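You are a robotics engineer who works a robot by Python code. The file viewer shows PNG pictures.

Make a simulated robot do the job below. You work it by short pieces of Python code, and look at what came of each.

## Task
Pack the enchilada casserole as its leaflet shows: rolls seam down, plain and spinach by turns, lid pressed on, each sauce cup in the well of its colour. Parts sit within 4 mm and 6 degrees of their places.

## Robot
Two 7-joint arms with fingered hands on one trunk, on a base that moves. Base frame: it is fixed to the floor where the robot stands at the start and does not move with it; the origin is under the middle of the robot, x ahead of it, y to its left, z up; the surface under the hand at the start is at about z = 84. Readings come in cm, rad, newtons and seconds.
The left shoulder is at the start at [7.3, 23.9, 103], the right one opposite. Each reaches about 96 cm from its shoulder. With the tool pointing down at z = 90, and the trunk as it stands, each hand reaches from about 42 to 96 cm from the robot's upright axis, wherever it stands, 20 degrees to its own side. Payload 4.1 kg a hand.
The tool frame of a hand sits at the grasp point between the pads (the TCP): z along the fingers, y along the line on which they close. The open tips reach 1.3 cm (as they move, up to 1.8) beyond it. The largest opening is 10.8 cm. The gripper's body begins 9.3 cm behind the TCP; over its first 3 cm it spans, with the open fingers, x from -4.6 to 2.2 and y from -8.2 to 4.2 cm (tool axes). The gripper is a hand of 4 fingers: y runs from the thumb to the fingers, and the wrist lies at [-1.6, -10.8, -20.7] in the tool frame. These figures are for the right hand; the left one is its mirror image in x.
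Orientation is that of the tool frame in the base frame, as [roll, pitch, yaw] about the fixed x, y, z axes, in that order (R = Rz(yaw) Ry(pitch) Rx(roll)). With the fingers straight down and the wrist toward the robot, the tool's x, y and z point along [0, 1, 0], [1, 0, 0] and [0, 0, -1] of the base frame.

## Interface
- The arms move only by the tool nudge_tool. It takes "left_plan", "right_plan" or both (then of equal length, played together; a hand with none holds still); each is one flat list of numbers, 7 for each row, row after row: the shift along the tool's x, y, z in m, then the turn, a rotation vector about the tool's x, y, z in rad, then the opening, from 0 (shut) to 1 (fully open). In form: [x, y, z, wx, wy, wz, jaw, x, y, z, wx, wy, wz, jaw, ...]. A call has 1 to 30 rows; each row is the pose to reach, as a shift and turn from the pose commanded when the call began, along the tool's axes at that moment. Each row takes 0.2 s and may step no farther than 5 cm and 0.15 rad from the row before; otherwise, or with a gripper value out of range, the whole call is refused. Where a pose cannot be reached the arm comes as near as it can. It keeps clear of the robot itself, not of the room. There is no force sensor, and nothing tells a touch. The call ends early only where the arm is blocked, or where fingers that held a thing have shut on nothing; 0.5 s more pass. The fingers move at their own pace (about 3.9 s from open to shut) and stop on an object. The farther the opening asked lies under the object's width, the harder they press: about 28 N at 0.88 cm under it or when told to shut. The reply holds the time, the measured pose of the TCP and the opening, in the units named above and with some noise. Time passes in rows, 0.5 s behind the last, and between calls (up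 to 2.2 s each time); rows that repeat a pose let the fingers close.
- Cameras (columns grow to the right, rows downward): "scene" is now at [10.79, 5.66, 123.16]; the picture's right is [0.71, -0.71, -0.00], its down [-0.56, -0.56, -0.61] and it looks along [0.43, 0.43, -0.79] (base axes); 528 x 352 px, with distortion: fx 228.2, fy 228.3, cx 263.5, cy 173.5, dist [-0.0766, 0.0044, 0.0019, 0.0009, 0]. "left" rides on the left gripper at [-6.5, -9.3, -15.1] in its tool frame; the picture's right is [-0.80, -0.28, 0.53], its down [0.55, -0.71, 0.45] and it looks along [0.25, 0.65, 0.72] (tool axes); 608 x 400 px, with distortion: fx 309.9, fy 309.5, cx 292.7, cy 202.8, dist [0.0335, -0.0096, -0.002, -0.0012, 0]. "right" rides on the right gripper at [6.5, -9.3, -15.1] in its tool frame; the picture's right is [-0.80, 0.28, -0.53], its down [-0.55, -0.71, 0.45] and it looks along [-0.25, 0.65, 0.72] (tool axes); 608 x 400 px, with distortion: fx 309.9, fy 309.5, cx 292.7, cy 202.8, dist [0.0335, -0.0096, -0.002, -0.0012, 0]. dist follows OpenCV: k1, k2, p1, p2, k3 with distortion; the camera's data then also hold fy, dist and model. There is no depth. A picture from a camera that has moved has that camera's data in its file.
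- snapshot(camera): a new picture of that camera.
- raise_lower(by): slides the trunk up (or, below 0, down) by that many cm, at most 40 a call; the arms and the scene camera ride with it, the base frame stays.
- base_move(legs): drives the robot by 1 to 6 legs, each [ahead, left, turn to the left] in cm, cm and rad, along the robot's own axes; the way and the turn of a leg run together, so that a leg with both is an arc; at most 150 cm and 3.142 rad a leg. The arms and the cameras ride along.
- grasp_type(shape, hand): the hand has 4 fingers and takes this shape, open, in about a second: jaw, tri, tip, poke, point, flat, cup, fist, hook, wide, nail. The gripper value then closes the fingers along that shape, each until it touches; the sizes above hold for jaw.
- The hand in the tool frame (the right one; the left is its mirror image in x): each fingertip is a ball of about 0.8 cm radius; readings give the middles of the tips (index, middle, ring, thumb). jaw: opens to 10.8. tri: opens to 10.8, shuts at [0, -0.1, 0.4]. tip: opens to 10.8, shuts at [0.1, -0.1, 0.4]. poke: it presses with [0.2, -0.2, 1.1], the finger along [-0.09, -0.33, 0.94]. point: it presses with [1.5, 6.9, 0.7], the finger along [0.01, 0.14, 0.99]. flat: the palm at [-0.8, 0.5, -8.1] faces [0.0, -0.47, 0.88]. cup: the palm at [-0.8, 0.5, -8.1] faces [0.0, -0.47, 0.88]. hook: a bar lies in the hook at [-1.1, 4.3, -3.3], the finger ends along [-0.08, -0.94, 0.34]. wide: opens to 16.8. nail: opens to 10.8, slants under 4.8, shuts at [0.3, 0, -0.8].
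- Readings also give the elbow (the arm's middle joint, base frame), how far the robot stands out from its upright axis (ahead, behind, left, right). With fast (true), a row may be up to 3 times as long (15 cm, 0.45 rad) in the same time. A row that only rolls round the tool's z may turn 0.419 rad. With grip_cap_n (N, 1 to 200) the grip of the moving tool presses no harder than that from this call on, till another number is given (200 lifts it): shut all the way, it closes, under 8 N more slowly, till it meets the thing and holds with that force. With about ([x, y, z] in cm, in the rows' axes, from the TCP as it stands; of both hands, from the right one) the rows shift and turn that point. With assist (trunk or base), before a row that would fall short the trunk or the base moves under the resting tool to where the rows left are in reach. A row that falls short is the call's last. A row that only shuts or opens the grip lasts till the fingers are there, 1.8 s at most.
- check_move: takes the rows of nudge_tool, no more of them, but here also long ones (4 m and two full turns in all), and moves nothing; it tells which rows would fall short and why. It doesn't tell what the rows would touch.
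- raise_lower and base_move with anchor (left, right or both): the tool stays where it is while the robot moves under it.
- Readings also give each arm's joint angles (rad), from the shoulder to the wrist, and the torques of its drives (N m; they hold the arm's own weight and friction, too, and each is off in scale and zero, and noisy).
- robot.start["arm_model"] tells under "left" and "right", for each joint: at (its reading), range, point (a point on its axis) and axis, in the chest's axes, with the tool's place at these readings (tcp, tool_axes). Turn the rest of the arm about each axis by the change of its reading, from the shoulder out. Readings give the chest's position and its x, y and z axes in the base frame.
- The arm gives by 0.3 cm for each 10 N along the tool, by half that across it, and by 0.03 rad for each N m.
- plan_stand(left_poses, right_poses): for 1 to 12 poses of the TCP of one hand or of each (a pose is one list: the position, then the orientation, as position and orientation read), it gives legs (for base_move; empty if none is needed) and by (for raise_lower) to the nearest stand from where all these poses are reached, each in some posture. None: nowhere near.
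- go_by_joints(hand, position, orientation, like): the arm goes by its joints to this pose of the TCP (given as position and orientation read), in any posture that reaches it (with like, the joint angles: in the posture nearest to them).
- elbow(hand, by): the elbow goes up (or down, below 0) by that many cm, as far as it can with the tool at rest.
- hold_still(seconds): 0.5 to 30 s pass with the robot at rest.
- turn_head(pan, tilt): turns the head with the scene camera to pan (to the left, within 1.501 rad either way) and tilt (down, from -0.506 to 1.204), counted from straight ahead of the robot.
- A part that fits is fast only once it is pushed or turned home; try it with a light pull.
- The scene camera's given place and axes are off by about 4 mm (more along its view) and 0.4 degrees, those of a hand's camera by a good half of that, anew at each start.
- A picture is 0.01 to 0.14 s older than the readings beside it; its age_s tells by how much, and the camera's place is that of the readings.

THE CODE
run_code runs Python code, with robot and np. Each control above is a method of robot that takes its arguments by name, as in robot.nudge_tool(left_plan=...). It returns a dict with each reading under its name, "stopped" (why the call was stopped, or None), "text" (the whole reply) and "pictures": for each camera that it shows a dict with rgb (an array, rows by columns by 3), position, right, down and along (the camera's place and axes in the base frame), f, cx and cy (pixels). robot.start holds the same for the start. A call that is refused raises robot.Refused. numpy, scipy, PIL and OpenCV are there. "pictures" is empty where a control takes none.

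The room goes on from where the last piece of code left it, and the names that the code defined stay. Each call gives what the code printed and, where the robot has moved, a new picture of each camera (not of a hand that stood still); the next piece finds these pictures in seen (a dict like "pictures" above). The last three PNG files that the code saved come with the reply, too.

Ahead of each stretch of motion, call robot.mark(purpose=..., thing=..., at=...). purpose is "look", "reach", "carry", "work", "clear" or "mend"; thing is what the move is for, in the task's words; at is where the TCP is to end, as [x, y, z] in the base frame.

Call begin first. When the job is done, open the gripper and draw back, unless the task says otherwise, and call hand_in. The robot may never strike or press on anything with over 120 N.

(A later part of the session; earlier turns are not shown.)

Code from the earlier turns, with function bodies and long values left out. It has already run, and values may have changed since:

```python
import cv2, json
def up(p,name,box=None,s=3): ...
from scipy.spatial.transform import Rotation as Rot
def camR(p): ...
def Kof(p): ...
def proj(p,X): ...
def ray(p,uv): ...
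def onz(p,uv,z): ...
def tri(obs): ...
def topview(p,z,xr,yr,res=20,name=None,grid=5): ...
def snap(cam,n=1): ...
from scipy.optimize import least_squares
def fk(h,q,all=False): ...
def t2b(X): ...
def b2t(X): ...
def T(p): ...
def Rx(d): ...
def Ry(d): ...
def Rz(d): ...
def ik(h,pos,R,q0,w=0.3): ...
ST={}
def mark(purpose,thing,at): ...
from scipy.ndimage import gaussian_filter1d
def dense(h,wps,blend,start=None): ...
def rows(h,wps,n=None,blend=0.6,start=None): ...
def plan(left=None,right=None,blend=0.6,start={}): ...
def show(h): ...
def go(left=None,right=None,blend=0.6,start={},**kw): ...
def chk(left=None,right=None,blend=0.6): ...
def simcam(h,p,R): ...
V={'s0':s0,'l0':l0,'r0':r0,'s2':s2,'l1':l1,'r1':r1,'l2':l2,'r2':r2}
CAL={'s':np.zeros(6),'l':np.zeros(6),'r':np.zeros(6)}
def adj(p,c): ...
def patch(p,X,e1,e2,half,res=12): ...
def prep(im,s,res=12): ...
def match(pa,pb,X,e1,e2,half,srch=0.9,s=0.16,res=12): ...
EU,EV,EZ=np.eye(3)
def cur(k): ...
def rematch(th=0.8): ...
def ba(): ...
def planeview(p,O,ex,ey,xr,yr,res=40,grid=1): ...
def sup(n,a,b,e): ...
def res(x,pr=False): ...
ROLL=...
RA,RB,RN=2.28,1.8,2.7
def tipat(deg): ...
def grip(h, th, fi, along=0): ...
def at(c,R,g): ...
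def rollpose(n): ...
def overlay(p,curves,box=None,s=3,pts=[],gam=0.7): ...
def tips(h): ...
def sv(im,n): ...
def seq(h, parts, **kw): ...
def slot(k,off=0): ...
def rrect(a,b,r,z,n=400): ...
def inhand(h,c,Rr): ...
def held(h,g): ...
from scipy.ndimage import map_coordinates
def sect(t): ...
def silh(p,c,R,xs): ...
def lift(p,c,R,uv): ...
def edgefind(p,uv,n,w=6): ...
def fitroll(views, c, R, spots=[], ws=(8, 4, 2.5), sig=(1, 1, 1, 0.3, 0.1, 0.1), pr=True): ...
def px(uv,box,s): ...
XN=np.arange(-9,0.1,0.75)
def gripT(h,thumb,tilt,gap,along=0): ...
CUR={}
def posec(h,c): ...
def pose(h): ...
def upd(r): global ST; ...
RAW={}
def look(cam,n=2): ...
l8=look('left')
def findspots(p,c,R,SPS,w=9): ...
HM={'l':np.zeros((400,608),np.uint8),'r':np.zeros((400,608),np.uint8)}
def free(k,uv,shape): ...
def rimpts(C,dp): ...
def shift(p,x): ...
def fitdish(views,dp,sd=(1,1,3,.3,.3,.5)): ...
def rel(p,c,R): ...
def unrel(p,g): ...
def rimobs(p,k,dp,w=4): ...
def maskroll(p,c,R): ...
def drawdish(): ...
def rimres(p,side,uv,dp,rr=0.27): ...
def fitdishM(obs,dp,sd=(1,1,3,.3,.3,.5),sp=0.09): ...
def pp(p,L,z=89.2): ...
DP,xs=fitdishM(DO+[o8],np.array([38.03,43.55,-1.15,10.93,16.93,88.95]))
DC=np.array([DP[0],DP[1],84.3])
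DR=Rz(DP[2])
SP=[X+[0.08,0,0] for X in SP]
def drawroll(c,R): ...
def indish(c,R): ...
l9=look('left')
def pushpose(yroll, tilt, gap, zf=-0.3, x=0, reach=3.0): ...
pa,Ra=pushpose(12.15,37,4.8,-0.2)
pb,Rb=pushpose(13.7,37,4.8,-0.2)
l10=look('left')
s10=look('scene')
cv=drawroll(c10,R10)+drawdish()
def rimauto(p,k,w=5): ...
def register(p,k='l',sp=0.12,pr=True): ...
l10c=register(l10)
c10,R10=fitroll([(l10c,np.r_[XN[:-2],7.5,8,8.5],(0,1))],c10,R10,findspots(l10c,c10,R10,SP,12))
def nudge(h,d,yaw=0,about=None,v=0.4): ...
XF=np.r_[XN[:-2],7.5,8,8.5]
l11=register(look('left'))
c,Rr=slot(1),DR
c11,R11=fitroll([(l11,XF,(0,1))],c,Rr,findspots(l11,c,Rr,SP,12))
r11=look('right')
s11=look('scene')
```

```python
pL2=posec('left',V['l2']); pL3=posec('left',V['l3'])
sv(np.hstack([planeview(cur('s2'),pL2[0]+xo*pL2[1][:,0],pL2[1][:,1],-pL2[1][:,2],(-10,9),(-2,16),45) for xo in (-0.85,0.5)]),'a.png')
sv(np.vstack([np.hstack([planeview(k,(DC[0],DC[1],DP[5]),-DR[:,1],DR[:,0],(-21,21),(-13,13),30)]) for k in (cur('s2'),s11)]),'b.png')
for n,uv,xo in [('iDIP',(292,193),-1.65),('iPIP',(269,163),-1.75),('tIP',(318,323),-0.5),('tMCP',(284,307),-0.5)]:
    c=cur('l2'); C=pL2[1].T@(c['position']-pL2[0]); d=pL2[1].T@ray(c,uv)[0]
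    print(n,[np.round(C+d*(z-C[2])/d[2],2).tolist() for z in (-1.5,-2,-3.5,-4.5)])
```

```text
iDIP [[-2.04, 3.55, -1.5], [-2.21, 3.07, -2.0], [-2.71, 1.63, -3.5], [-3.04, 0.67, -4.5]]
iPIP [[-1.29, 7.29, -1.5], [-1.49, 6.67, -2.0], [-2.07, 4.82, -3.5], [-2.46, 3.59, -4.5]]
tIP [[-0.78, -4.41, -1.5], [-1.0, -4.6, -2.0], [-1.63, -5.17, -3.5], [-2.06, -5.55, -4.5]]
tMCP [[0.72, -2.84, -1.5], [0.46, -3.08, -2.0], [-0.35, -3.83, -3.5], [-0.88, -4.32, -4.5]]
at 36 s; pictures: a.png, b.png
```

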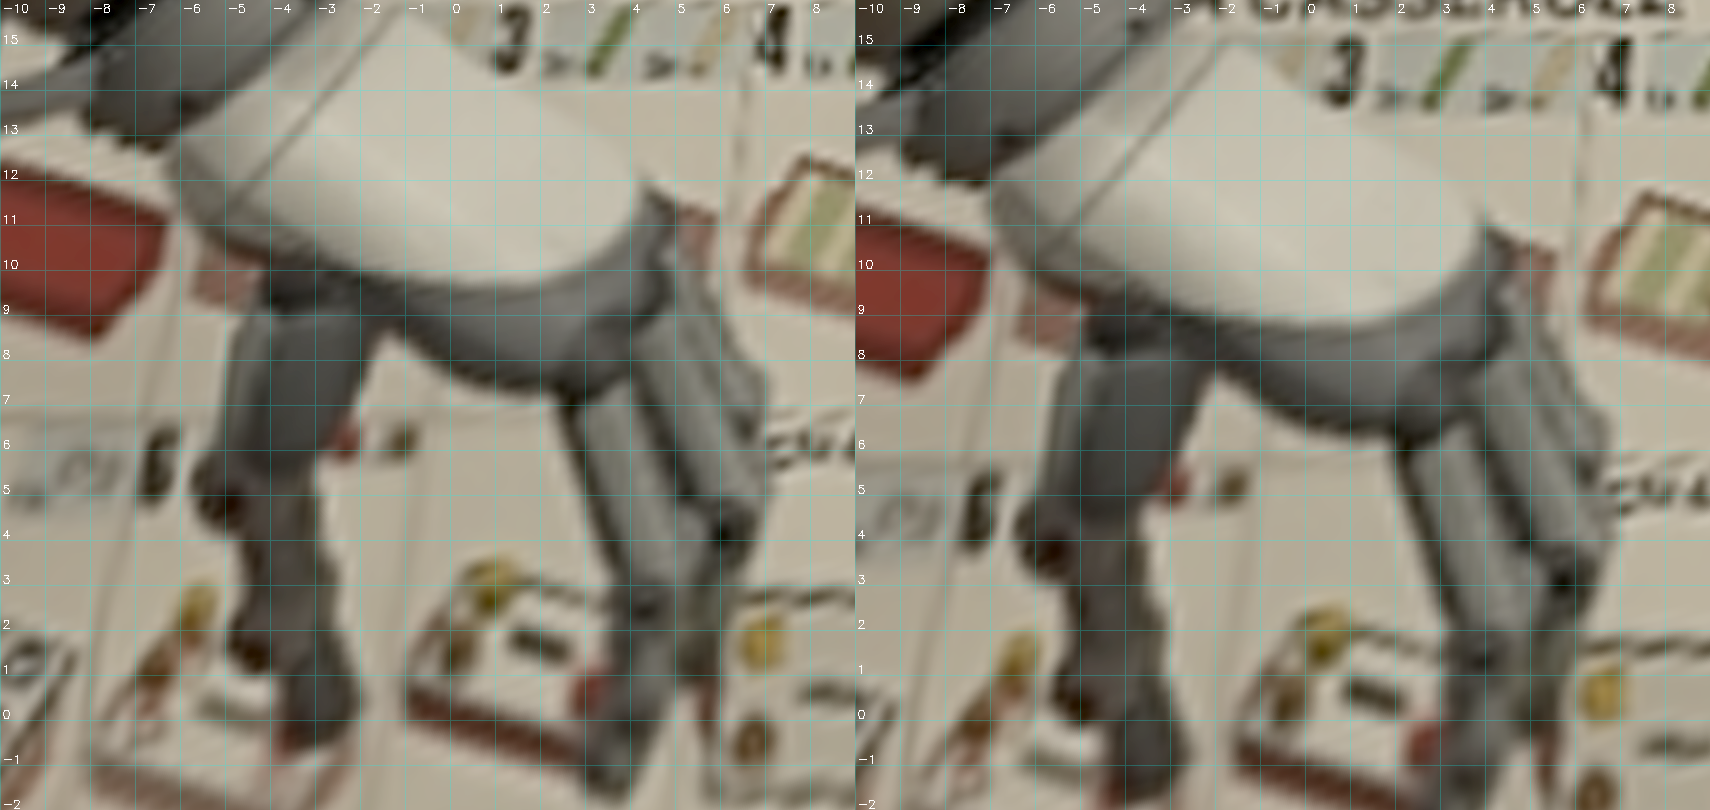

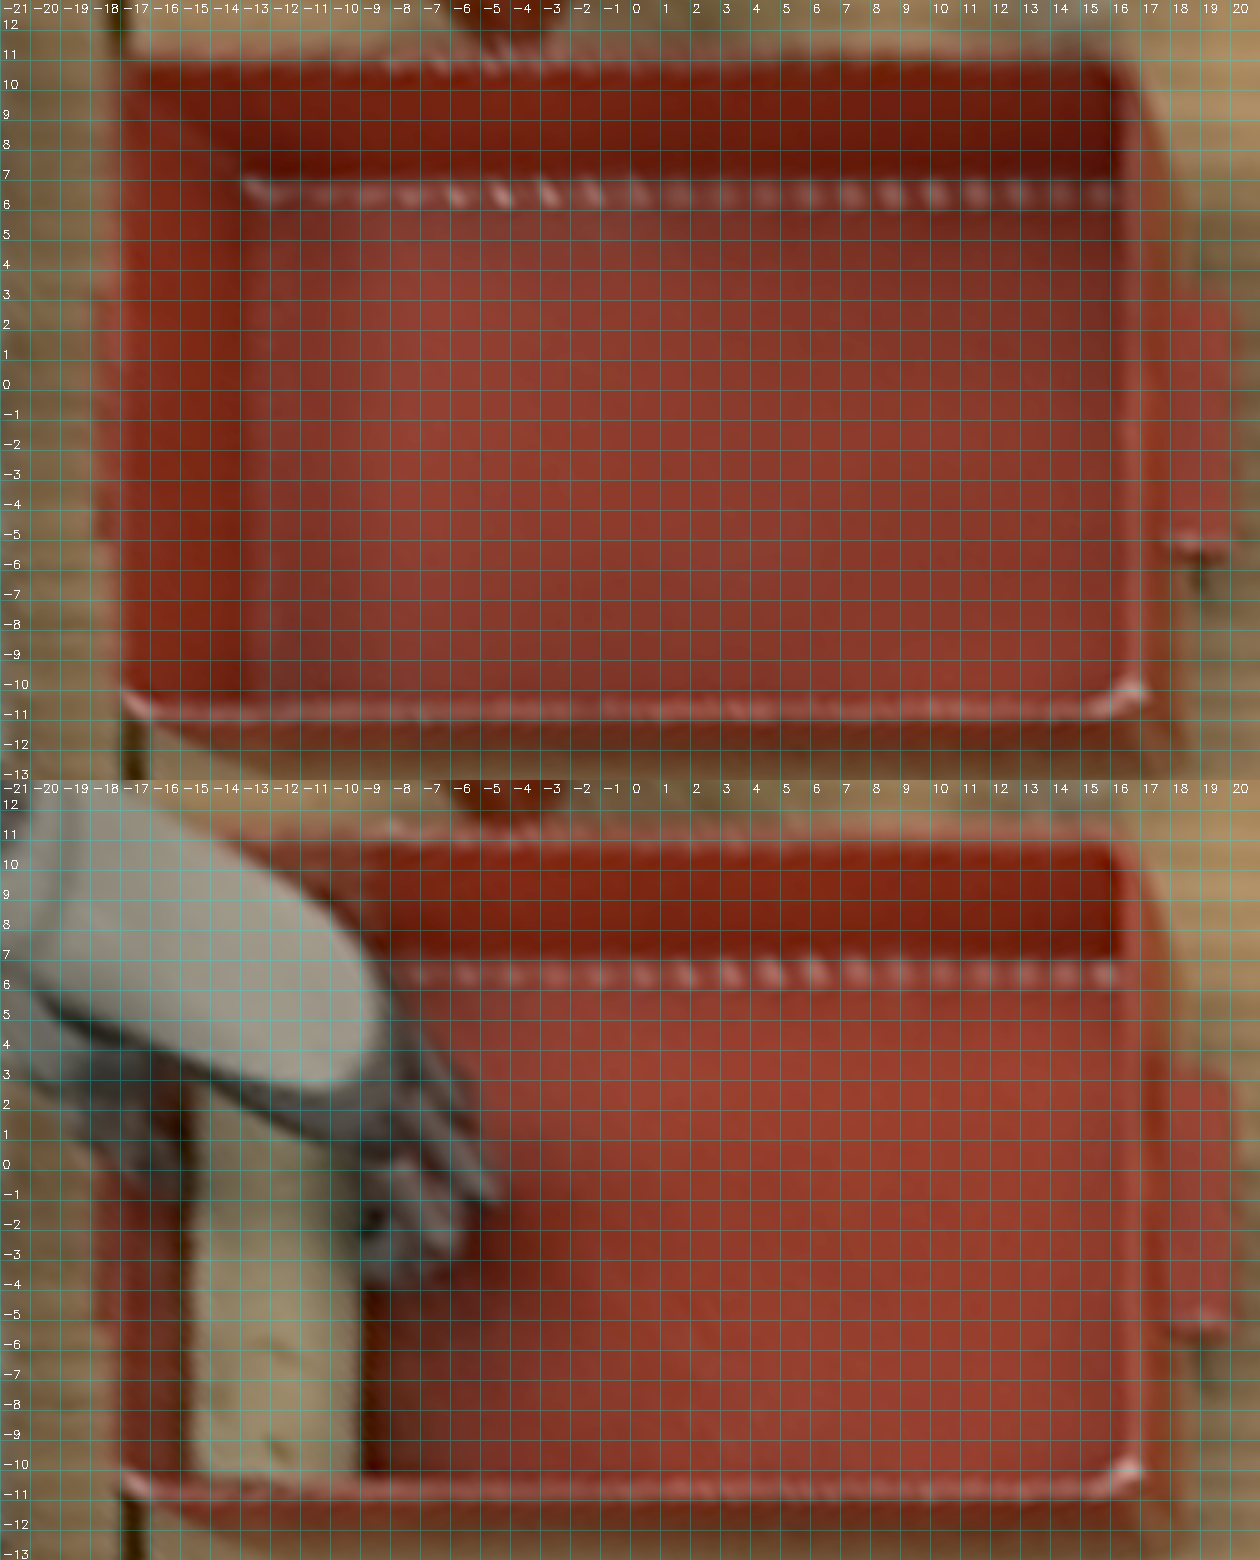

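```python
def fitroll(views,c,R,spots=[],ws=(8,4,2.5),sig=(1,1,1,.02,.1,.1),pr=True):
    # views: (picture, x list, sides, ends); spots: (picture, roll point, pixel)
    c0,R0_=c.copy(),R.copy(); x=np.zeros(6)
    def P_(x): return c0+R0_@x[:3],R0_@Rot.from_rotvec(x[3:]).as_matrix()
    for w in ([None] if spots else [])+list(ws):
        c,R=P_(x); ed=[]
        for vw in (views if w else []):
            p,xs,sides=vw[:3]; L=[(X,X+[.1,0,0]) for si,X in enumerate(silh(p,c,R,np.array(xs))) if si in sides]
            C=R.T@(p['position']-c); a0=np.arctan2(C[2],C[1])
            for s_ in (vw[3] if len(vw)>3 else ()):
                def arc(a):
                    r=(abs(np.cos(a)/RA)**RN+abs(np.sin(a)/RB)**RN)**(-1/RN); y,z=r*np.cos(a),r*np.sin(a); return np.c_[s_*(9.85+0.2*z/RB),y,z]
                a=a0+np.linspace(-.6,.6,7); L.append((arc(a),arc(a+.03)))
            for X,X2 in L:
                uv=proj(p,X@R.T+c); t=proj(p,X2@R.T+c)-uv; t/=np.linalg.norm(t,axis=1)[:,None]+1e-9; n=np.c_[-t[:,1],t[:,0]]
                e,g=edgefind(p,uv,n,w); ok=(g>3)&(e[:,0]>1)&(e[:,1]>1)&(e[:,0]<p['rgb'].shape[1]-2)&(e[:,1]<p['rgb'].shape[0]-2)
                if p.get('k') in HM: ok&=free(p['k'],uv,p['rgb'].shape)
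                ed.append((p,X[ok],e[ok],n[ok]))
        def f(x):
            c,R=P_(x); o=[x/np.array(sig)*0.5]
            for p,X,e,n in ed:
                if len(X): o.append(((proj(p,X@R.T+c)-e)*n).sum(1)*0.6)
            for p,X,uv in spots: o.append(proj(p,R@X+c)[0]-uv)
            return np.concatenate(o)
        s=least_squares(f,x,loss='soft_l1',f_scale=0.5,x_scale=np.minimum(sig,.3)); x=s.x
    c,R=P_(x)
    if pr: print('roll',np.round(c,2),'rpy',np.round(Rot.from_matrix(R).as_euler('xyz',degrees=True),1),'res',round(float(np.median(abs(s.fun[6:]))),2),round(float(abs(s.fun[6:]).max()),2),[len(e[1]) for e in ed])
    return c,R
poly=np.array([(0,185),(175,115),(225,118),(282,155),(314,215),(305,238),(280,255),(300,292),(334,298),(337,345),(290,358),(228,358),(205,335),(168,292),(140,335),(85,400),(0,400)])
HM={'l':np.zeros((400,608),np.uint8),'r':np.zeros((400,608),np.uint8)}
cv2.fillPoly(HM['l'],[poly],1); cv2.fillPoly(HM['r'],[np.c_[np.where(poly[:,0]==0,608,585-poly[:,0]),poly[:,1]]],1)
def look(cam,n=2):
    c=T(snap(cam,n)); c['k']=cam[0]; RAW[cam]=c
    if cam!='scene': CUR[cam]=posec(cam,c)
    return adj(c,CAL[cam[0]])
for k in V: V[k]['k']=k[0]
l11['k']='l'; indish(*fitroll([(l11,XF,(0,1),(-1,1))],c11,R11))
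XA=np.arange(-9,9.1,.75); FLAT=(1,1,.01,.001,.001,.1)
for n in ['G1','G2','P4','P5']: print(n,ROLL[n]); fitroll([(cur('l2'),XA,(0,1),(-1,1))],*rollpose(n),sig=FLAT,ws=(4,2.5))
p,R=at(*rollpose('G1'),gripT('left',(3.4,0.25),0,5.1)); p0,R0_=pose('left')
mark('reach','first spinach roll',p)
seq('left',[[(p0+[0,-0.8,1.2],R0_,4.8,1.2),(p0+[0,-2,6],R0_,5.1,3),(p+[0,5,8],R),(p+[0,0,4.5],R,5.1,2.5)]]); print(p+[0,0,4.5])
l12=look('left'); c12,R12=fitroll([(l12,XA,(0,1),(-1,1))],*rollpose('G1'),sig=FLAT)
sv(overlay(l12,drawroll(c12,R12),(0,0,608,400),2.8,tips('left')),'a.png')
```

```text
roll [38.51 57.62 86.05] rpy [ 0.   0.1 -2.2] res 0.01 0.16 [10, 12, 7, 7]
in dish [ 0.2  14.05  1.65] rpy [ 0.   0.1 -1. ]
G1 (37.7, 17.34, -1.86)
roll [37.76 17.23 86.  ] rpy [ 0.   0.  -1.8] res 0.31 0.76 [25, 25, 7, 7]
G2 (37.27, 10.5, 2.26)
roll [37.25 10.47 86.  ] rpy [ 0.  -0.   2.3] res 0.33 0.72 [25, 25, 7, 7]
P4 (37.62, -1.8, 0.15)
roll [37.62 -1.82 86.  ] rpy [ 0.  0. -0.] res 0.3 0.68 [25, 25, 7, 7]
P5 (37.27, -9.36, -1.65)
roll [37.28 -9.34 86.  ] rpy [-0.   0.  -1.6] res 0.08 1.57 [25, 25, 7, 7]
rows 15 []
left [37.11 17.66 91.03] x [ 0.999 -0.032  0.003] z [ 0.003 -0.001 -1.   ] gap 5.08 elbow [ 24.  57. 126.] q [ 1.24  1.1  -1.59  2.2   1.51 -0.58 -0.35]
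[37.35180728 17.40133375 91.1       ]
roll [37.72 17.23 85.92] rpy [ 0.  0. -2.] res 0.46 0.75 [15, 15, 7, 6]
at 40 s; pictures: scene, left, a.png
```

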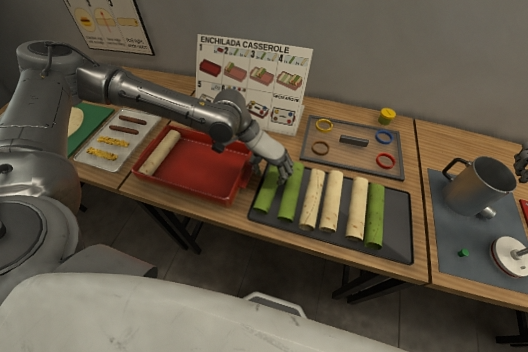

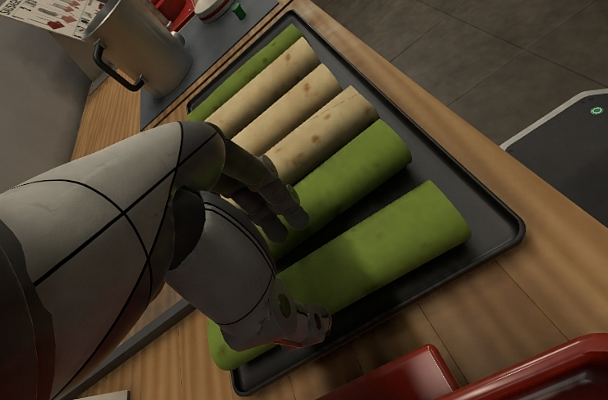

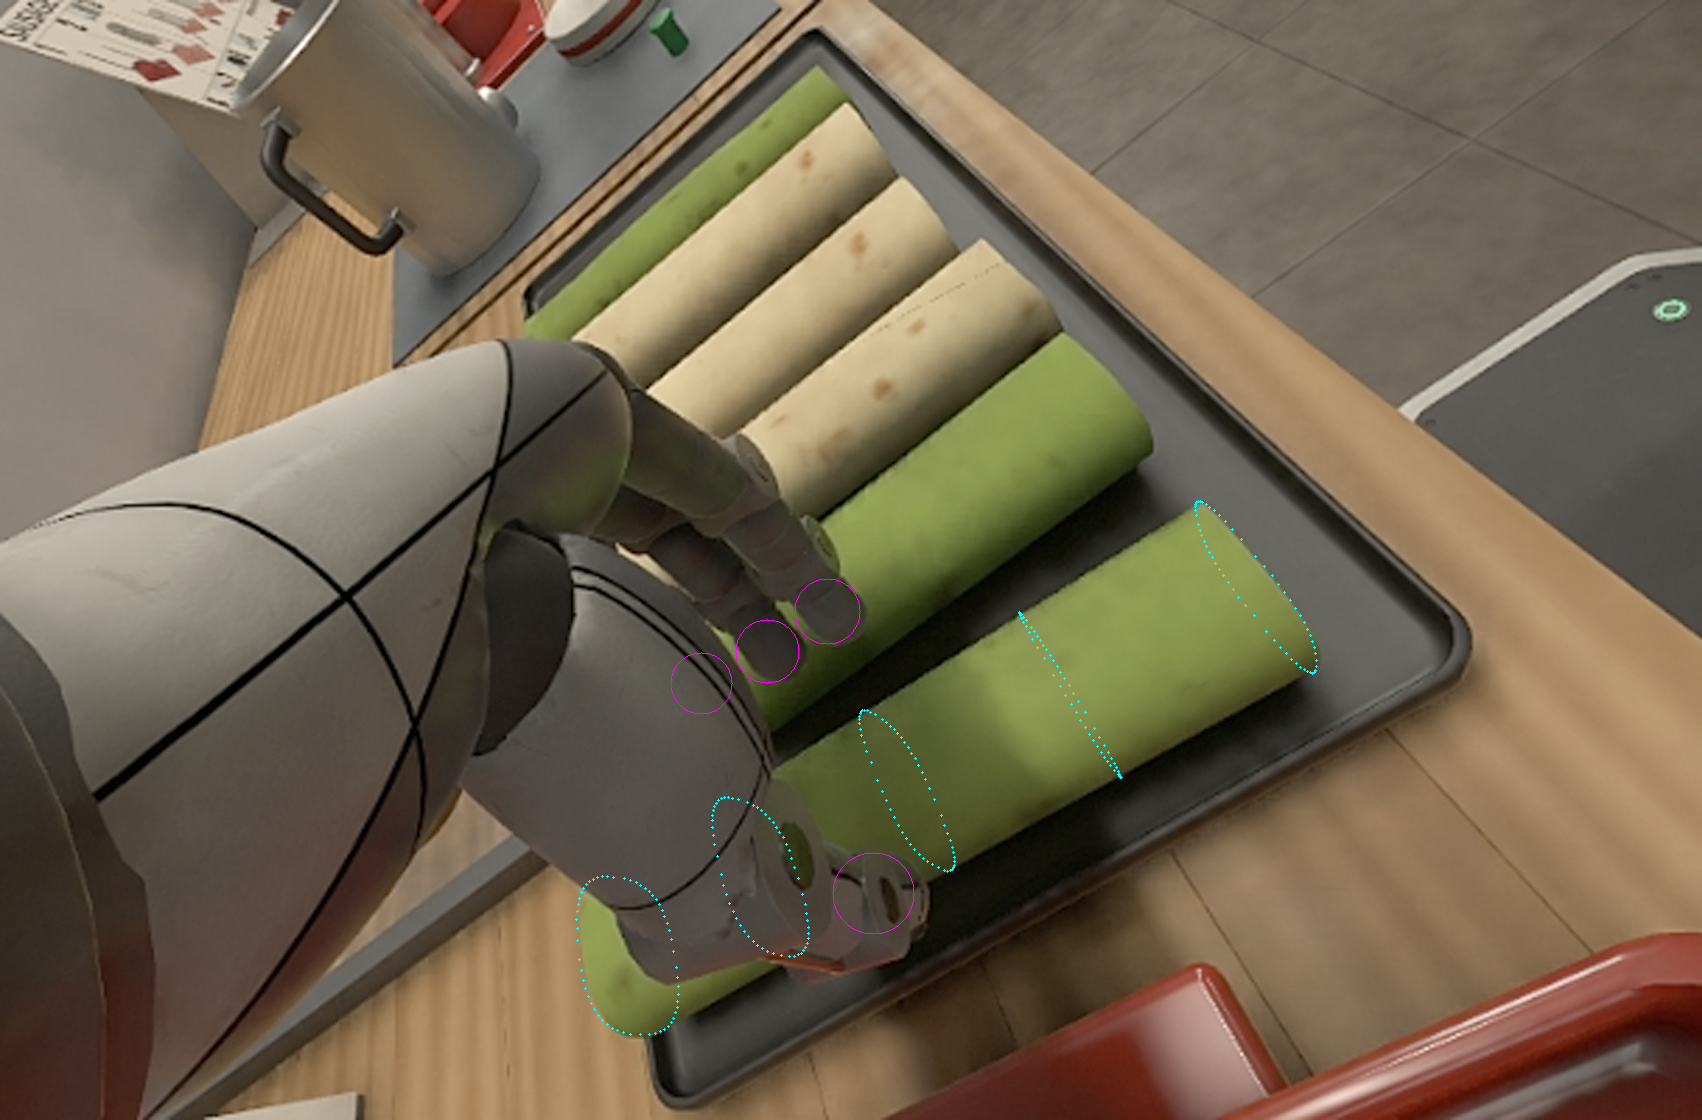

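```python
def yawof(R): return Rot.from_matrix(R).as_euler('xyz',degrees=True)[2]
p,R=at(c12,Rz(yawof(R12)),gripT('left',(3.36,0.5),4,5.1))
seq('left',[[(p+[0,0,3.2],R,5.1,1.3),(p,R,5.1,1.3)],0]); print(np.round((tips('left')-c12)@R12,2))
l13=look('left'); c13,R13=fitroll([(l13,XA,(0,1),(-1,1))],c12,R12)
sv(overlay(l13,drawroll(c13,R13),(0,0,608,400),2.5,tips('left')),'a.png')
```

```text
rows 6 []
left [37.35 17.18 86.49] x [ 0.999 -0.033  0.001] z [ 0.003  0.067 -0.998] gap 4.08 elbow [ 26.  55. 123.] q [ 1.19  1.01 -1.63  2.13  1.36 -0.61 -0.27]
[[-1.19 -2.75  0.01]
 [ 0.55 -2.73 -0.02]
 [ 2.35 -2.54  0.46]
 [-0.1   3.08  0.51]]
roll [37.72 17.27 85.77] rpy [ 0.1 -1.6  0.1] res 0.13 0.79 [10, 15, 7, 7]
at 43 s; pictures: scene, left, a.png
```

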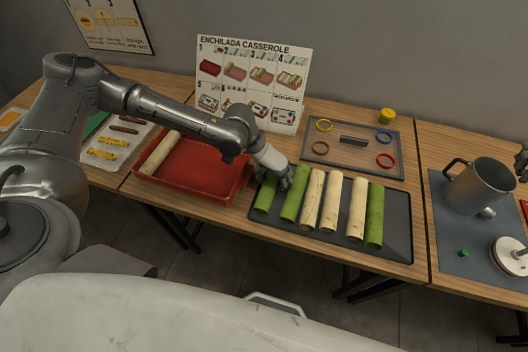

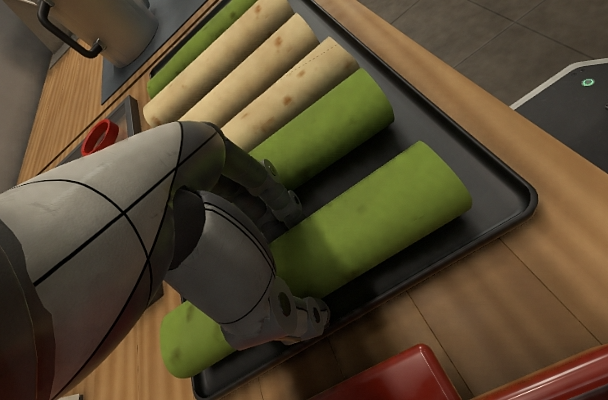

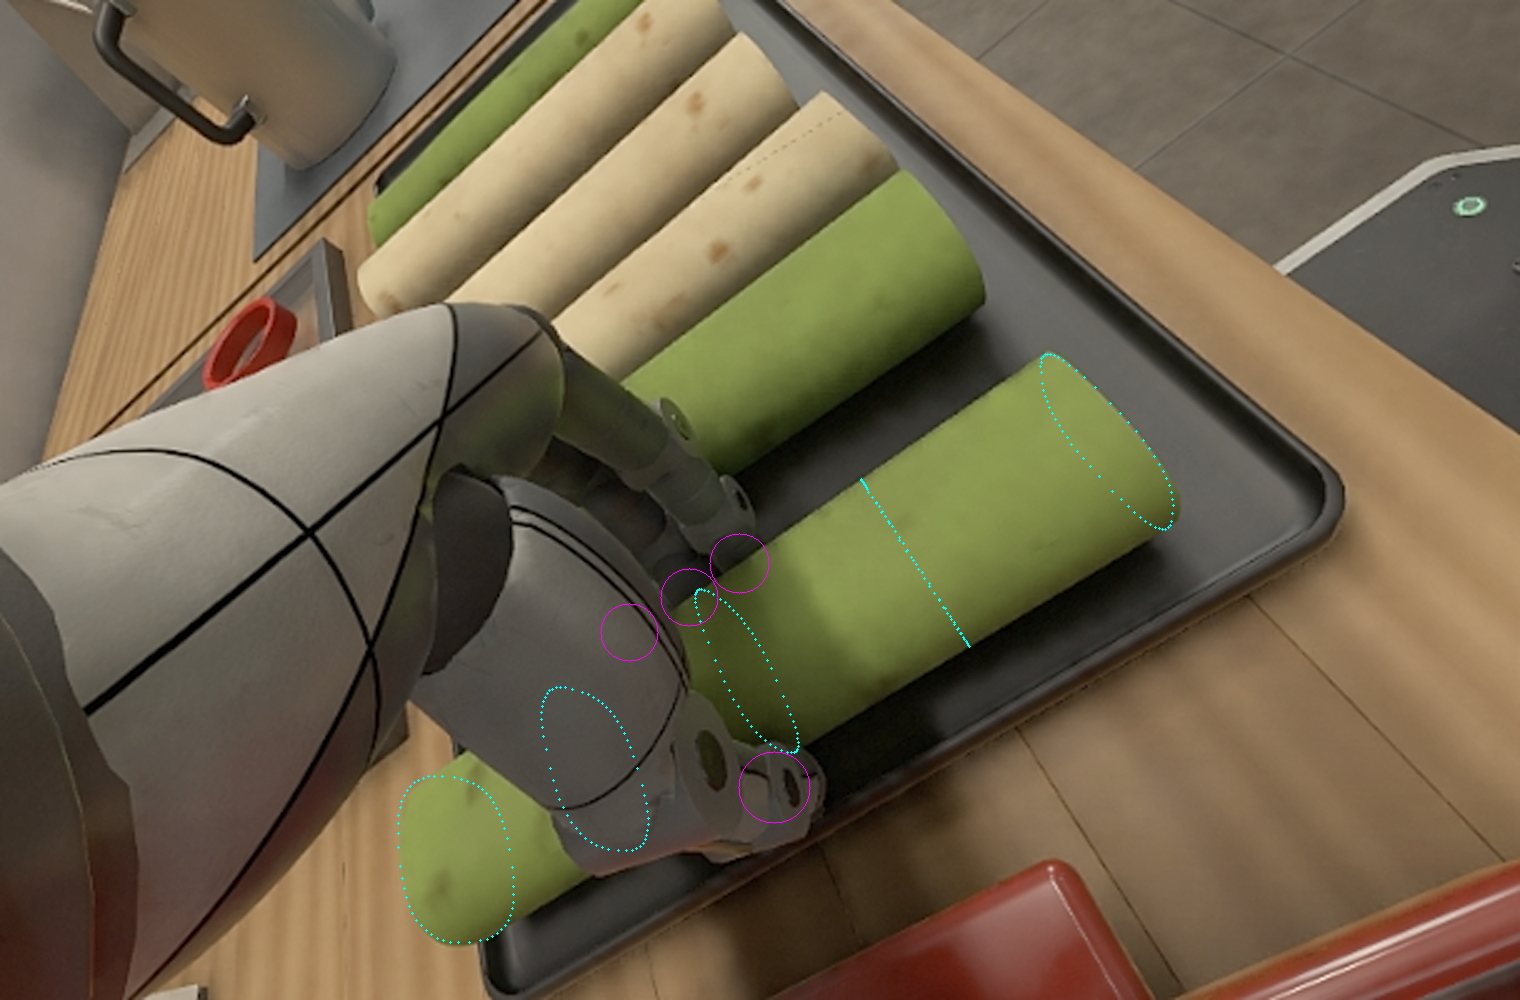

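```python
FLAT=(1,1,.003,.001,.0003,.1)
c13,R13=fitroll([(l13,XA,(0,1),(-1,1))],np.r_[c12[:2],85.9],Rz(yawof(R12)),sig=FLAT)
gh=inhand('left',c13,R13); gc=rel(l13,c13,R13); p0,R0_=pose('left'); p,R=at(slot(2,-2.0),DR,gh)
mark('carry','first spinach roll',p)
seq('left',[[(p0+[0,0.3,3],R0_,0,1.5),(p0+[0,2,7.5],R0_,0,3),(p+[0,-6,8],R),(p+[0,0,6],R,0,3)]],blend=0.7); print(ST['left_fingertips'])
l14=register(look('left')); s14=look('scene'); c,Rr=unrel(l14,gc); indish(c,Rr)
c14,R14=fitroll([(l14,XA,(0,1),(-1,1))],c,Rr,sig=FLAT,ws=(4,2.5)); indish(c14,R14)
indish(*fitroll([(l14,XA,(0,1),(-1,1)),(s14,XA[:9],(0,1),(-1,1))],c,Rr,ws=(3,2)))
cv=drawroll(c14,R14)+drawdish()+drawroll(c11,R11)
sv(overlay(l14,cv,(0,0,608,400),2.5),'a.png'); sv(overlay(s14,cv,(100,70,270,220),7),'c.png')
```

```text
roll [37.78 17.34 85.9 ] rpy [ 0.  -0.  -0.6] res 0.31 0.75 [10, 15, 7, 7]
rows 14 []
left [37.74 50.77 92.61] x [ 0.999 -0.041  0.002] z [ 0.005  0.065 -0.998] gap 4.03 elbow [ 10.  66. 131.] q [ 1.08  1.55 -1.42  1.79  2.27 -0.99 -1.48]
[[-0.93, 2.69, 0.43], [0.92, 2.71, 0.41], [2.72, 2.49, -0.05], [0.27, -3.12, 0.28]]
reg [0.12 0.09 0.19] [-0.0008 -0.0004 -0.    ] {'near': (56, 0.07), 'left': (4, -0.17), 'right': (12, -0.28)}
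in dish [0.05 7.34 7.79] rpy [-0.4 -0.3 -0. ]
roll [38.23 50.92 92.19] rpy [-0.4 -0.3 -1.4] res 0.43 0.92 [10, 15, 7, 7]
in dish [0.06 7.35 7.79] rpy [-0.4 -0.3 -0.2]
roll [38.2  50.94 92.22] rpy [-0.9 -1.  -1.2] res 0.3 0.84 [10, 15, 7, 7, 9, 9, 7, 7]
in dish [0.03 7.36 7.82] rpy [-0.9 -1.  -0. ]
at 47 s; pictures: scene, left, a.png, c.png
```

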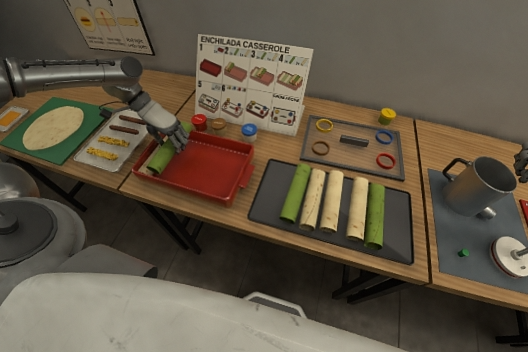

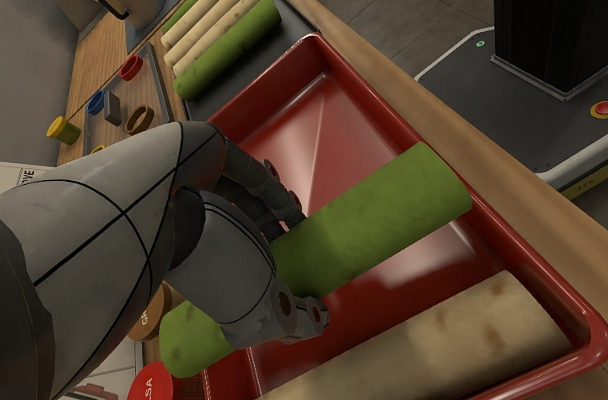

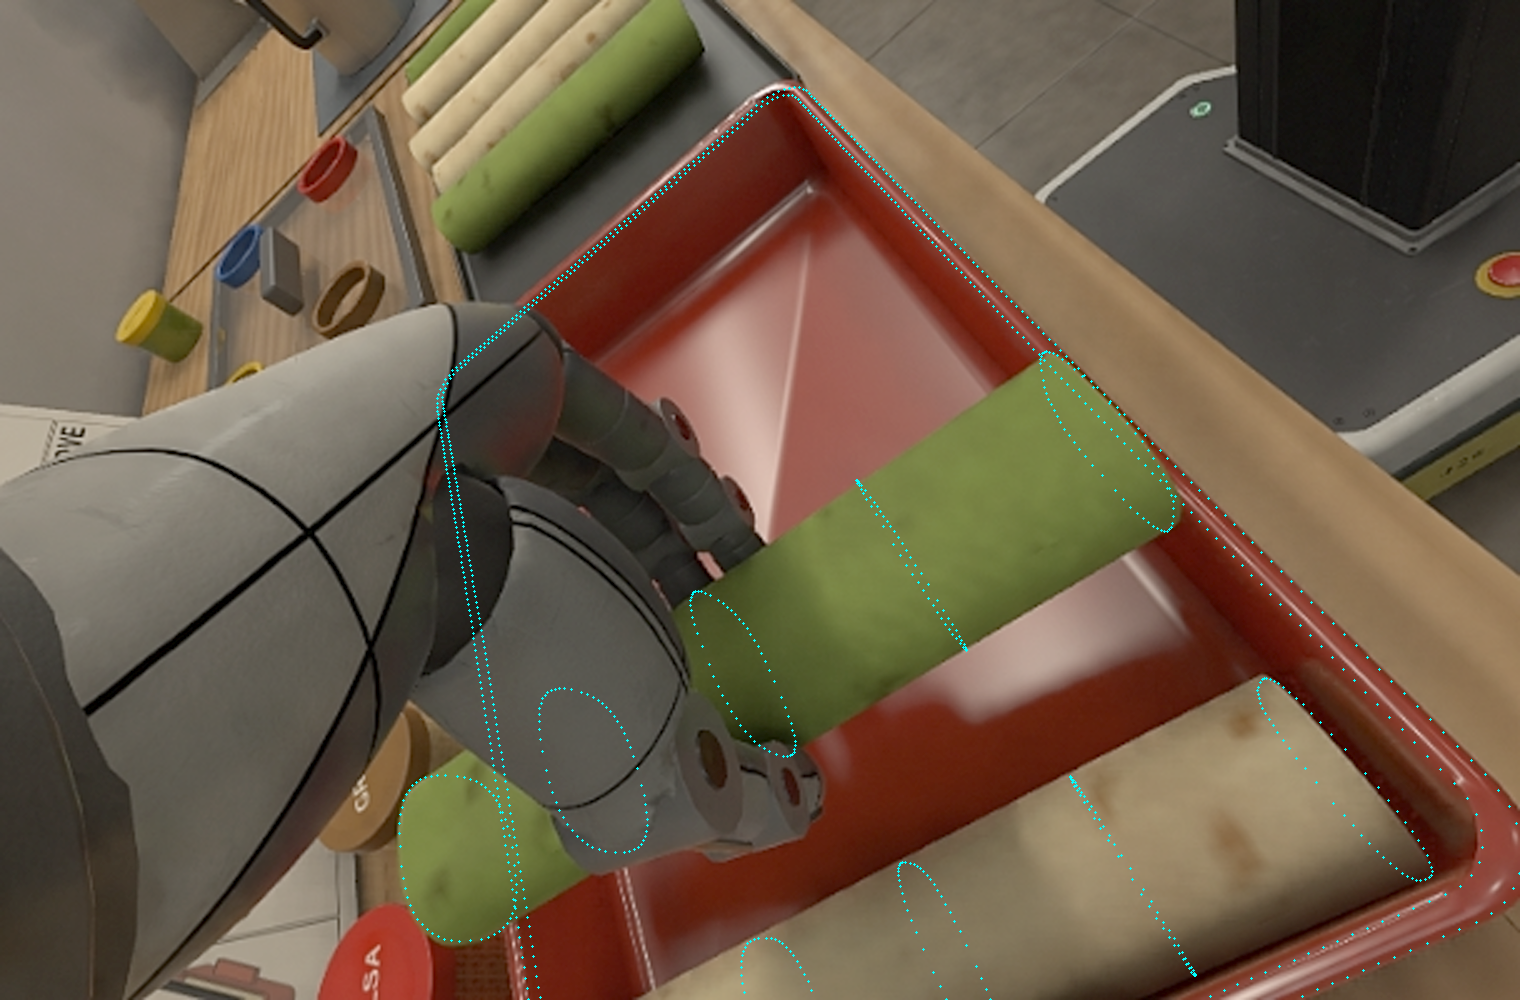

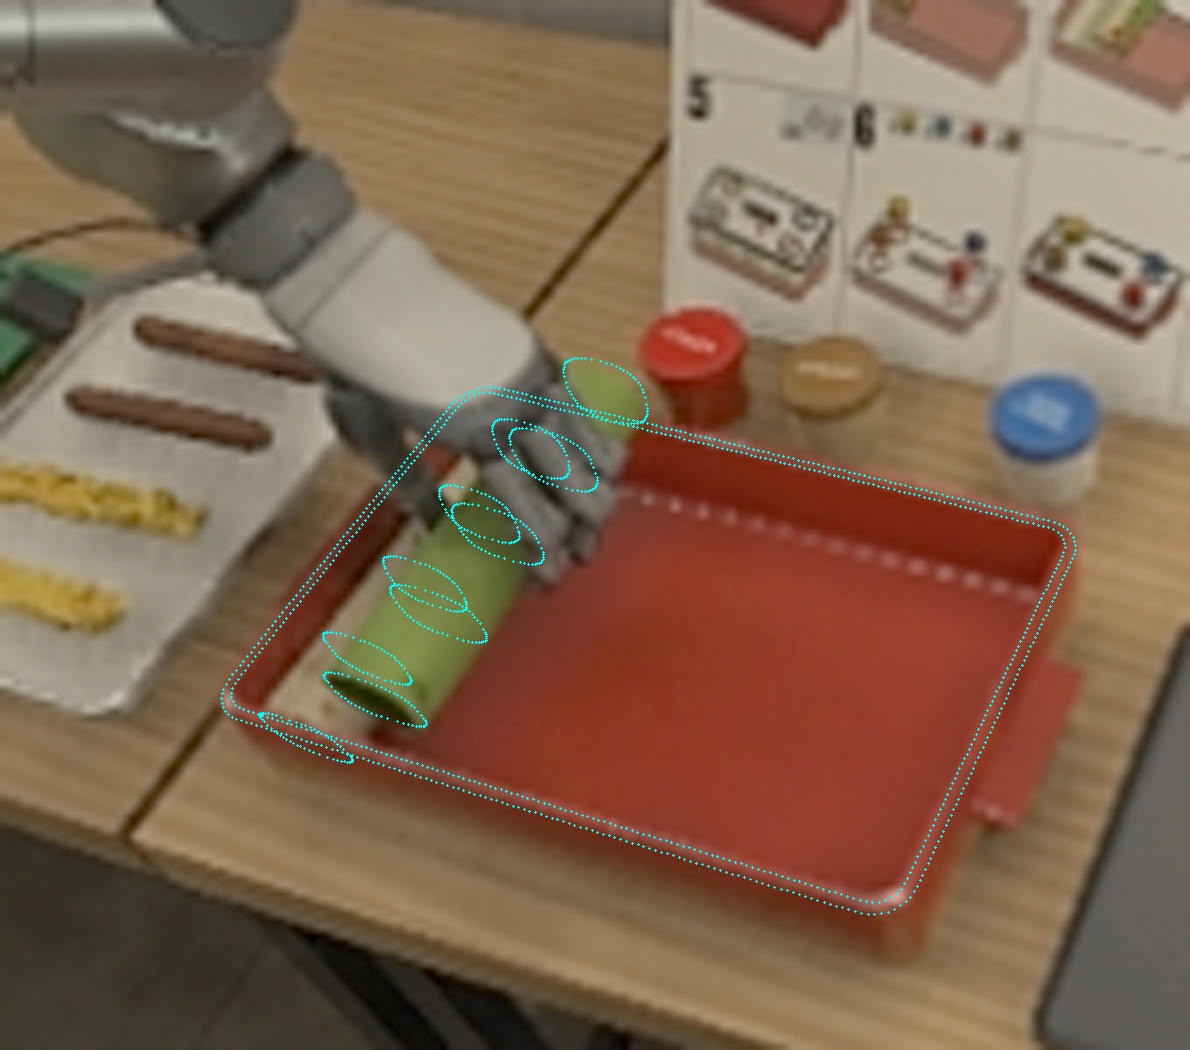

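```python
def lookd(n=2):
    a=look('left',n); b=register(a); p,R=CUR['left']; M=camR(b).T@camR(a)
    CUR['left']=(b['position']+M@(p-a['position']),M@R); return b
l14=lookd(); c14,R14=fitroll([(l14,XA,(0,1),(-1,1))],*unrel(l14,gc),sig=FLAT,ws=(4,2.5))
gh=inhand('left',c14,R14); p,R=at(slot(2,-2.0)+[-0.03,0,-0.05],DR,gh)
xo=(DR.T@(p-DC))[0]+0.25
pa,Ra=pushpose(7.25,28,4.9,-0.1,xo,3.08); pb,Rb=pushpose(9.2,28,4.9,-0.1,xo,3.08)
mark('carry','first spinach roll',pb)
seq('left',[[(p+[0,0,4.8],R,0,1.2),(p,R,0,1.2)],4.9,[(pa,Ra,4.9,1),(pb,Rb,4.9,0.55)]],blend=0.5)
def check(l,ks,ys=None,show_=True,sides=(0,1)):
    out={}
    for i,k in enumerate(ks):
        c=slot(k)+[0,0,-0.1] if ys is None else DC+DR@np.array([0,ys[i],1.7])
        out[k]=fitroll([(l,XA,sides,(-1,1))],c,DR,sig=FLAT,ws=(6,3,2)); print(k,end=' '); indish(*out[k])
    if show_: sv(overlay(l,sum([drawroll(*o) for o in out.values()],[])+drawdish(),(0,0,608,400),2.8),'a.png')
    return out
l15=lookd(); o=check(l15,[1,2]); print(np.round((tips('left')-DC)@DR,2))
```

```text
reg [0.12 0.09 0.19] [-0.0008 -0.0004 -0.    ] {'near': (56, 0.08), 'left': (4, -0.15), 'right': (12, -0.27)}
roll [38.23 50.92 92.19] rpy [-0.4 -0.3 -1.4] res 0.44 0.91 [10, 15, 7, 7]
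rows 16 []
left [37.79 52.26 87.63] x [ 1.    -0.021  0.002] z [ 0.012  0.47  -0.883] gap 4.94 elbow [ 13.  64. 130.] q [ 1.19  1.47 -1.69  1.99  1.6  -0.88 -0.9 ]
reg [ 0.11  0.04 -0.12] [ 0.0002  0.0001 -0.0006] {'far': (16, 0.28), 'near': (32, 0.17), 'left': (6, -0.06), 'right': (6, -0.13)}
roll [38.52 57.67 86.1 ] rpy [ 0.  -0.  -2.2] res 0.15 0.31 [13, 14, 7, 1]
1 in dish [ 0.21 14.11  1.7 ] rpy [ 0. -0. -1.]
roll [38.21 52.84 86.1 ] rpy [-0.   0.  -0.9] res 0.33 0.73 [10, 9, 7, 6]
2 in dish [-0.    9.27  1.7 ] rpy [-0.   0.   0.3]
[[-1.18  5.96  1.39]
 [ 0.61  5.98  1.38]
 [ 2.47  5.74  1.75]
 [ 0.06 11.65  4.54]]
at 51 s; pictures: scene, left, a.png
```

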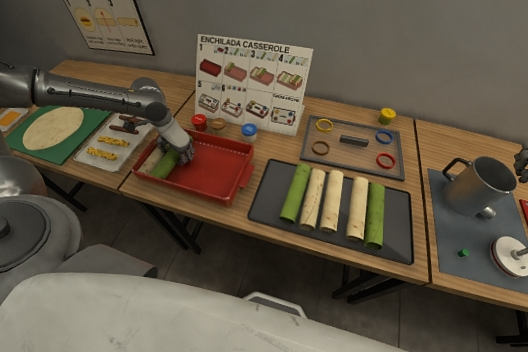

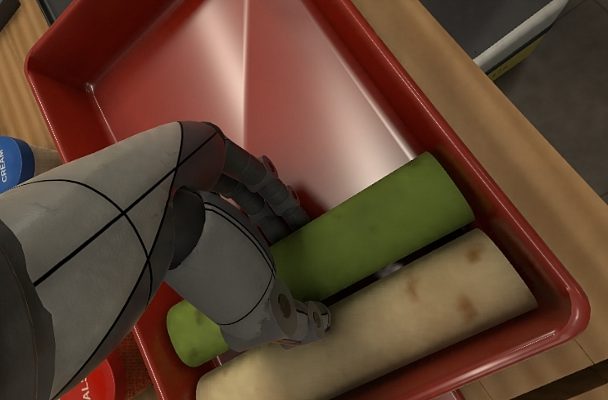

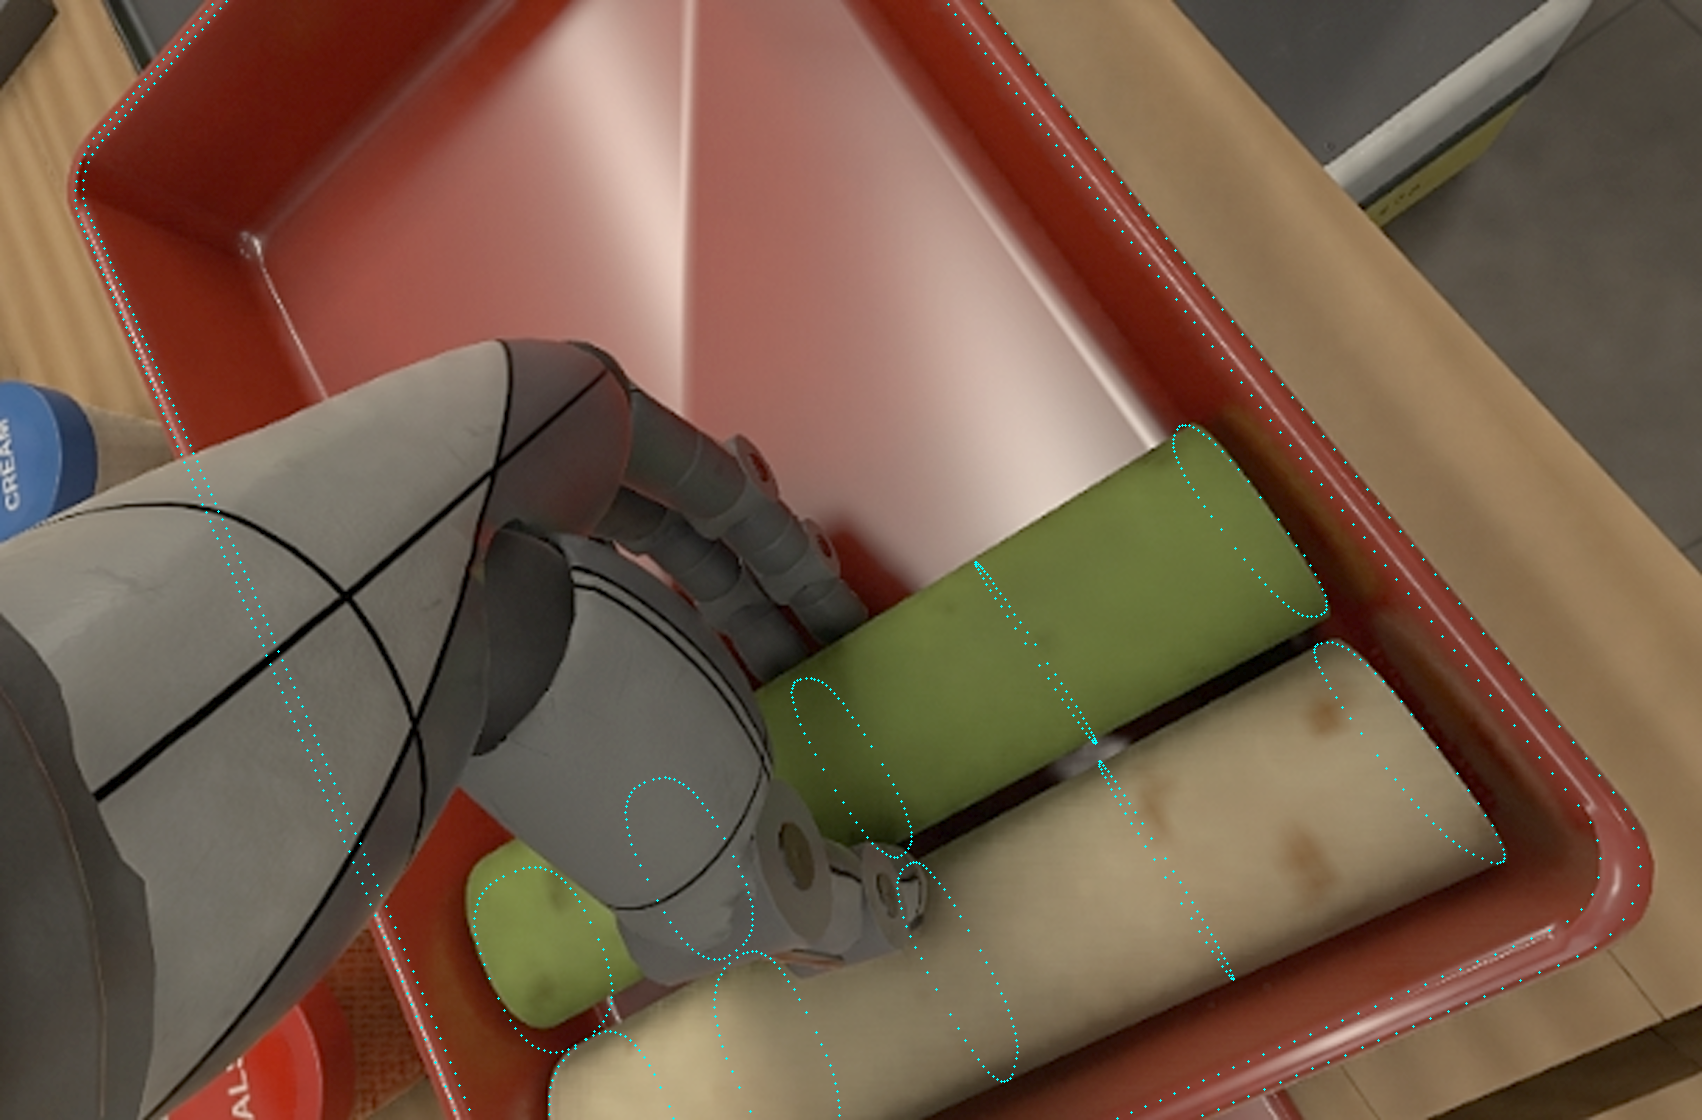

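```python
def edgescore(l,c,R):
    s=0
    for X in silh(l,c,R,XA):
        uv=proj(l,X@R.T+c); t=proj(l,(X+[.1,0,0])@R.T+c)-uv; t/=np.linalg.norm(t,axis=1)[:,None]+1e-9; n=np.c_[-t[:,1],t[:,0]]
        n*=np.sign(((uv-proj(l,(X*[1,0,0])@R.T+c))*n).sum(1))[:,None]
        ok=free(l.get('k'),uv,l['rgb'].shape)
        g=lambda P_:np.stack([map_coordinates(l['rgb'][...,k].astype(float),[P_[:,1],P_[:,0]],order=1,mode='nearest') for k in range(3)],1)
        a,b=g(uv-1.5*n),g(uv+1.5*n); m=g(uv-7*n); ch=lambda I:I/(I.sum(1)[:,None]+1)
        same=np.linalg.norm(ch(a)-ch(m),axis=1)<0.06
        s+=np.sum((np.sqrt(np.linalg.norm(a-b,axis=1))*same)[ok])
    return s
def fitflat(l,c,R,dy=0.6,dyaw=3.5,sides=(0,1)):
    best=max(((edgescore(l,c+R[:,1]*y,Rz(a)@R),y,a) for y in np.arange(-dy,dy+.01,.1) for a in np.arange(-dyaw,dyaw+.01,.7)))
    return fitroll([(l,XA,sides,(-1,1))],c+R[:,1]*best[1],Rz(best[2])@R,sig=FLAT,ws=(4,3,2))
def check(l,ks,ys=None,show_=True,sides=(0,1)):
    out={}
    for i,k in enumerate(ks):
        c=slot(k)+[0,0,-0.1] if ys is None else DC+DR@np.array([0,ys[i],1.7])
        out[k]=fitflat(l,c,DR,sides=sides); print(k,end=' '); indish(*out[k])
    if show_: sv(overlay(l,sum([drawroll(*o) for o in out.values()],[])+drawdish(),(0,0,608,400),2.8),'a.png')
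    return out
o=check(l15,[1,2])
```

```text
roll [38.25 57.69 86.1 ] rpy [ 0.  -0.  -2.2] res 0.19 0.62 [14, 15, 7, 1]
1 in dish [-0.06 14.11  1.7 ] rpy [ 0. -0. -1.]
roll [38.2  52.56 86.1 ] rpy [-0. -0. -3.] res 0.04 0.29 [9, 14, 7, 7]
2 in dish [0.   8.99 1.7 ] rpy [-0.  -0.  -1.8]
at 51 s; pictures: a.png
```

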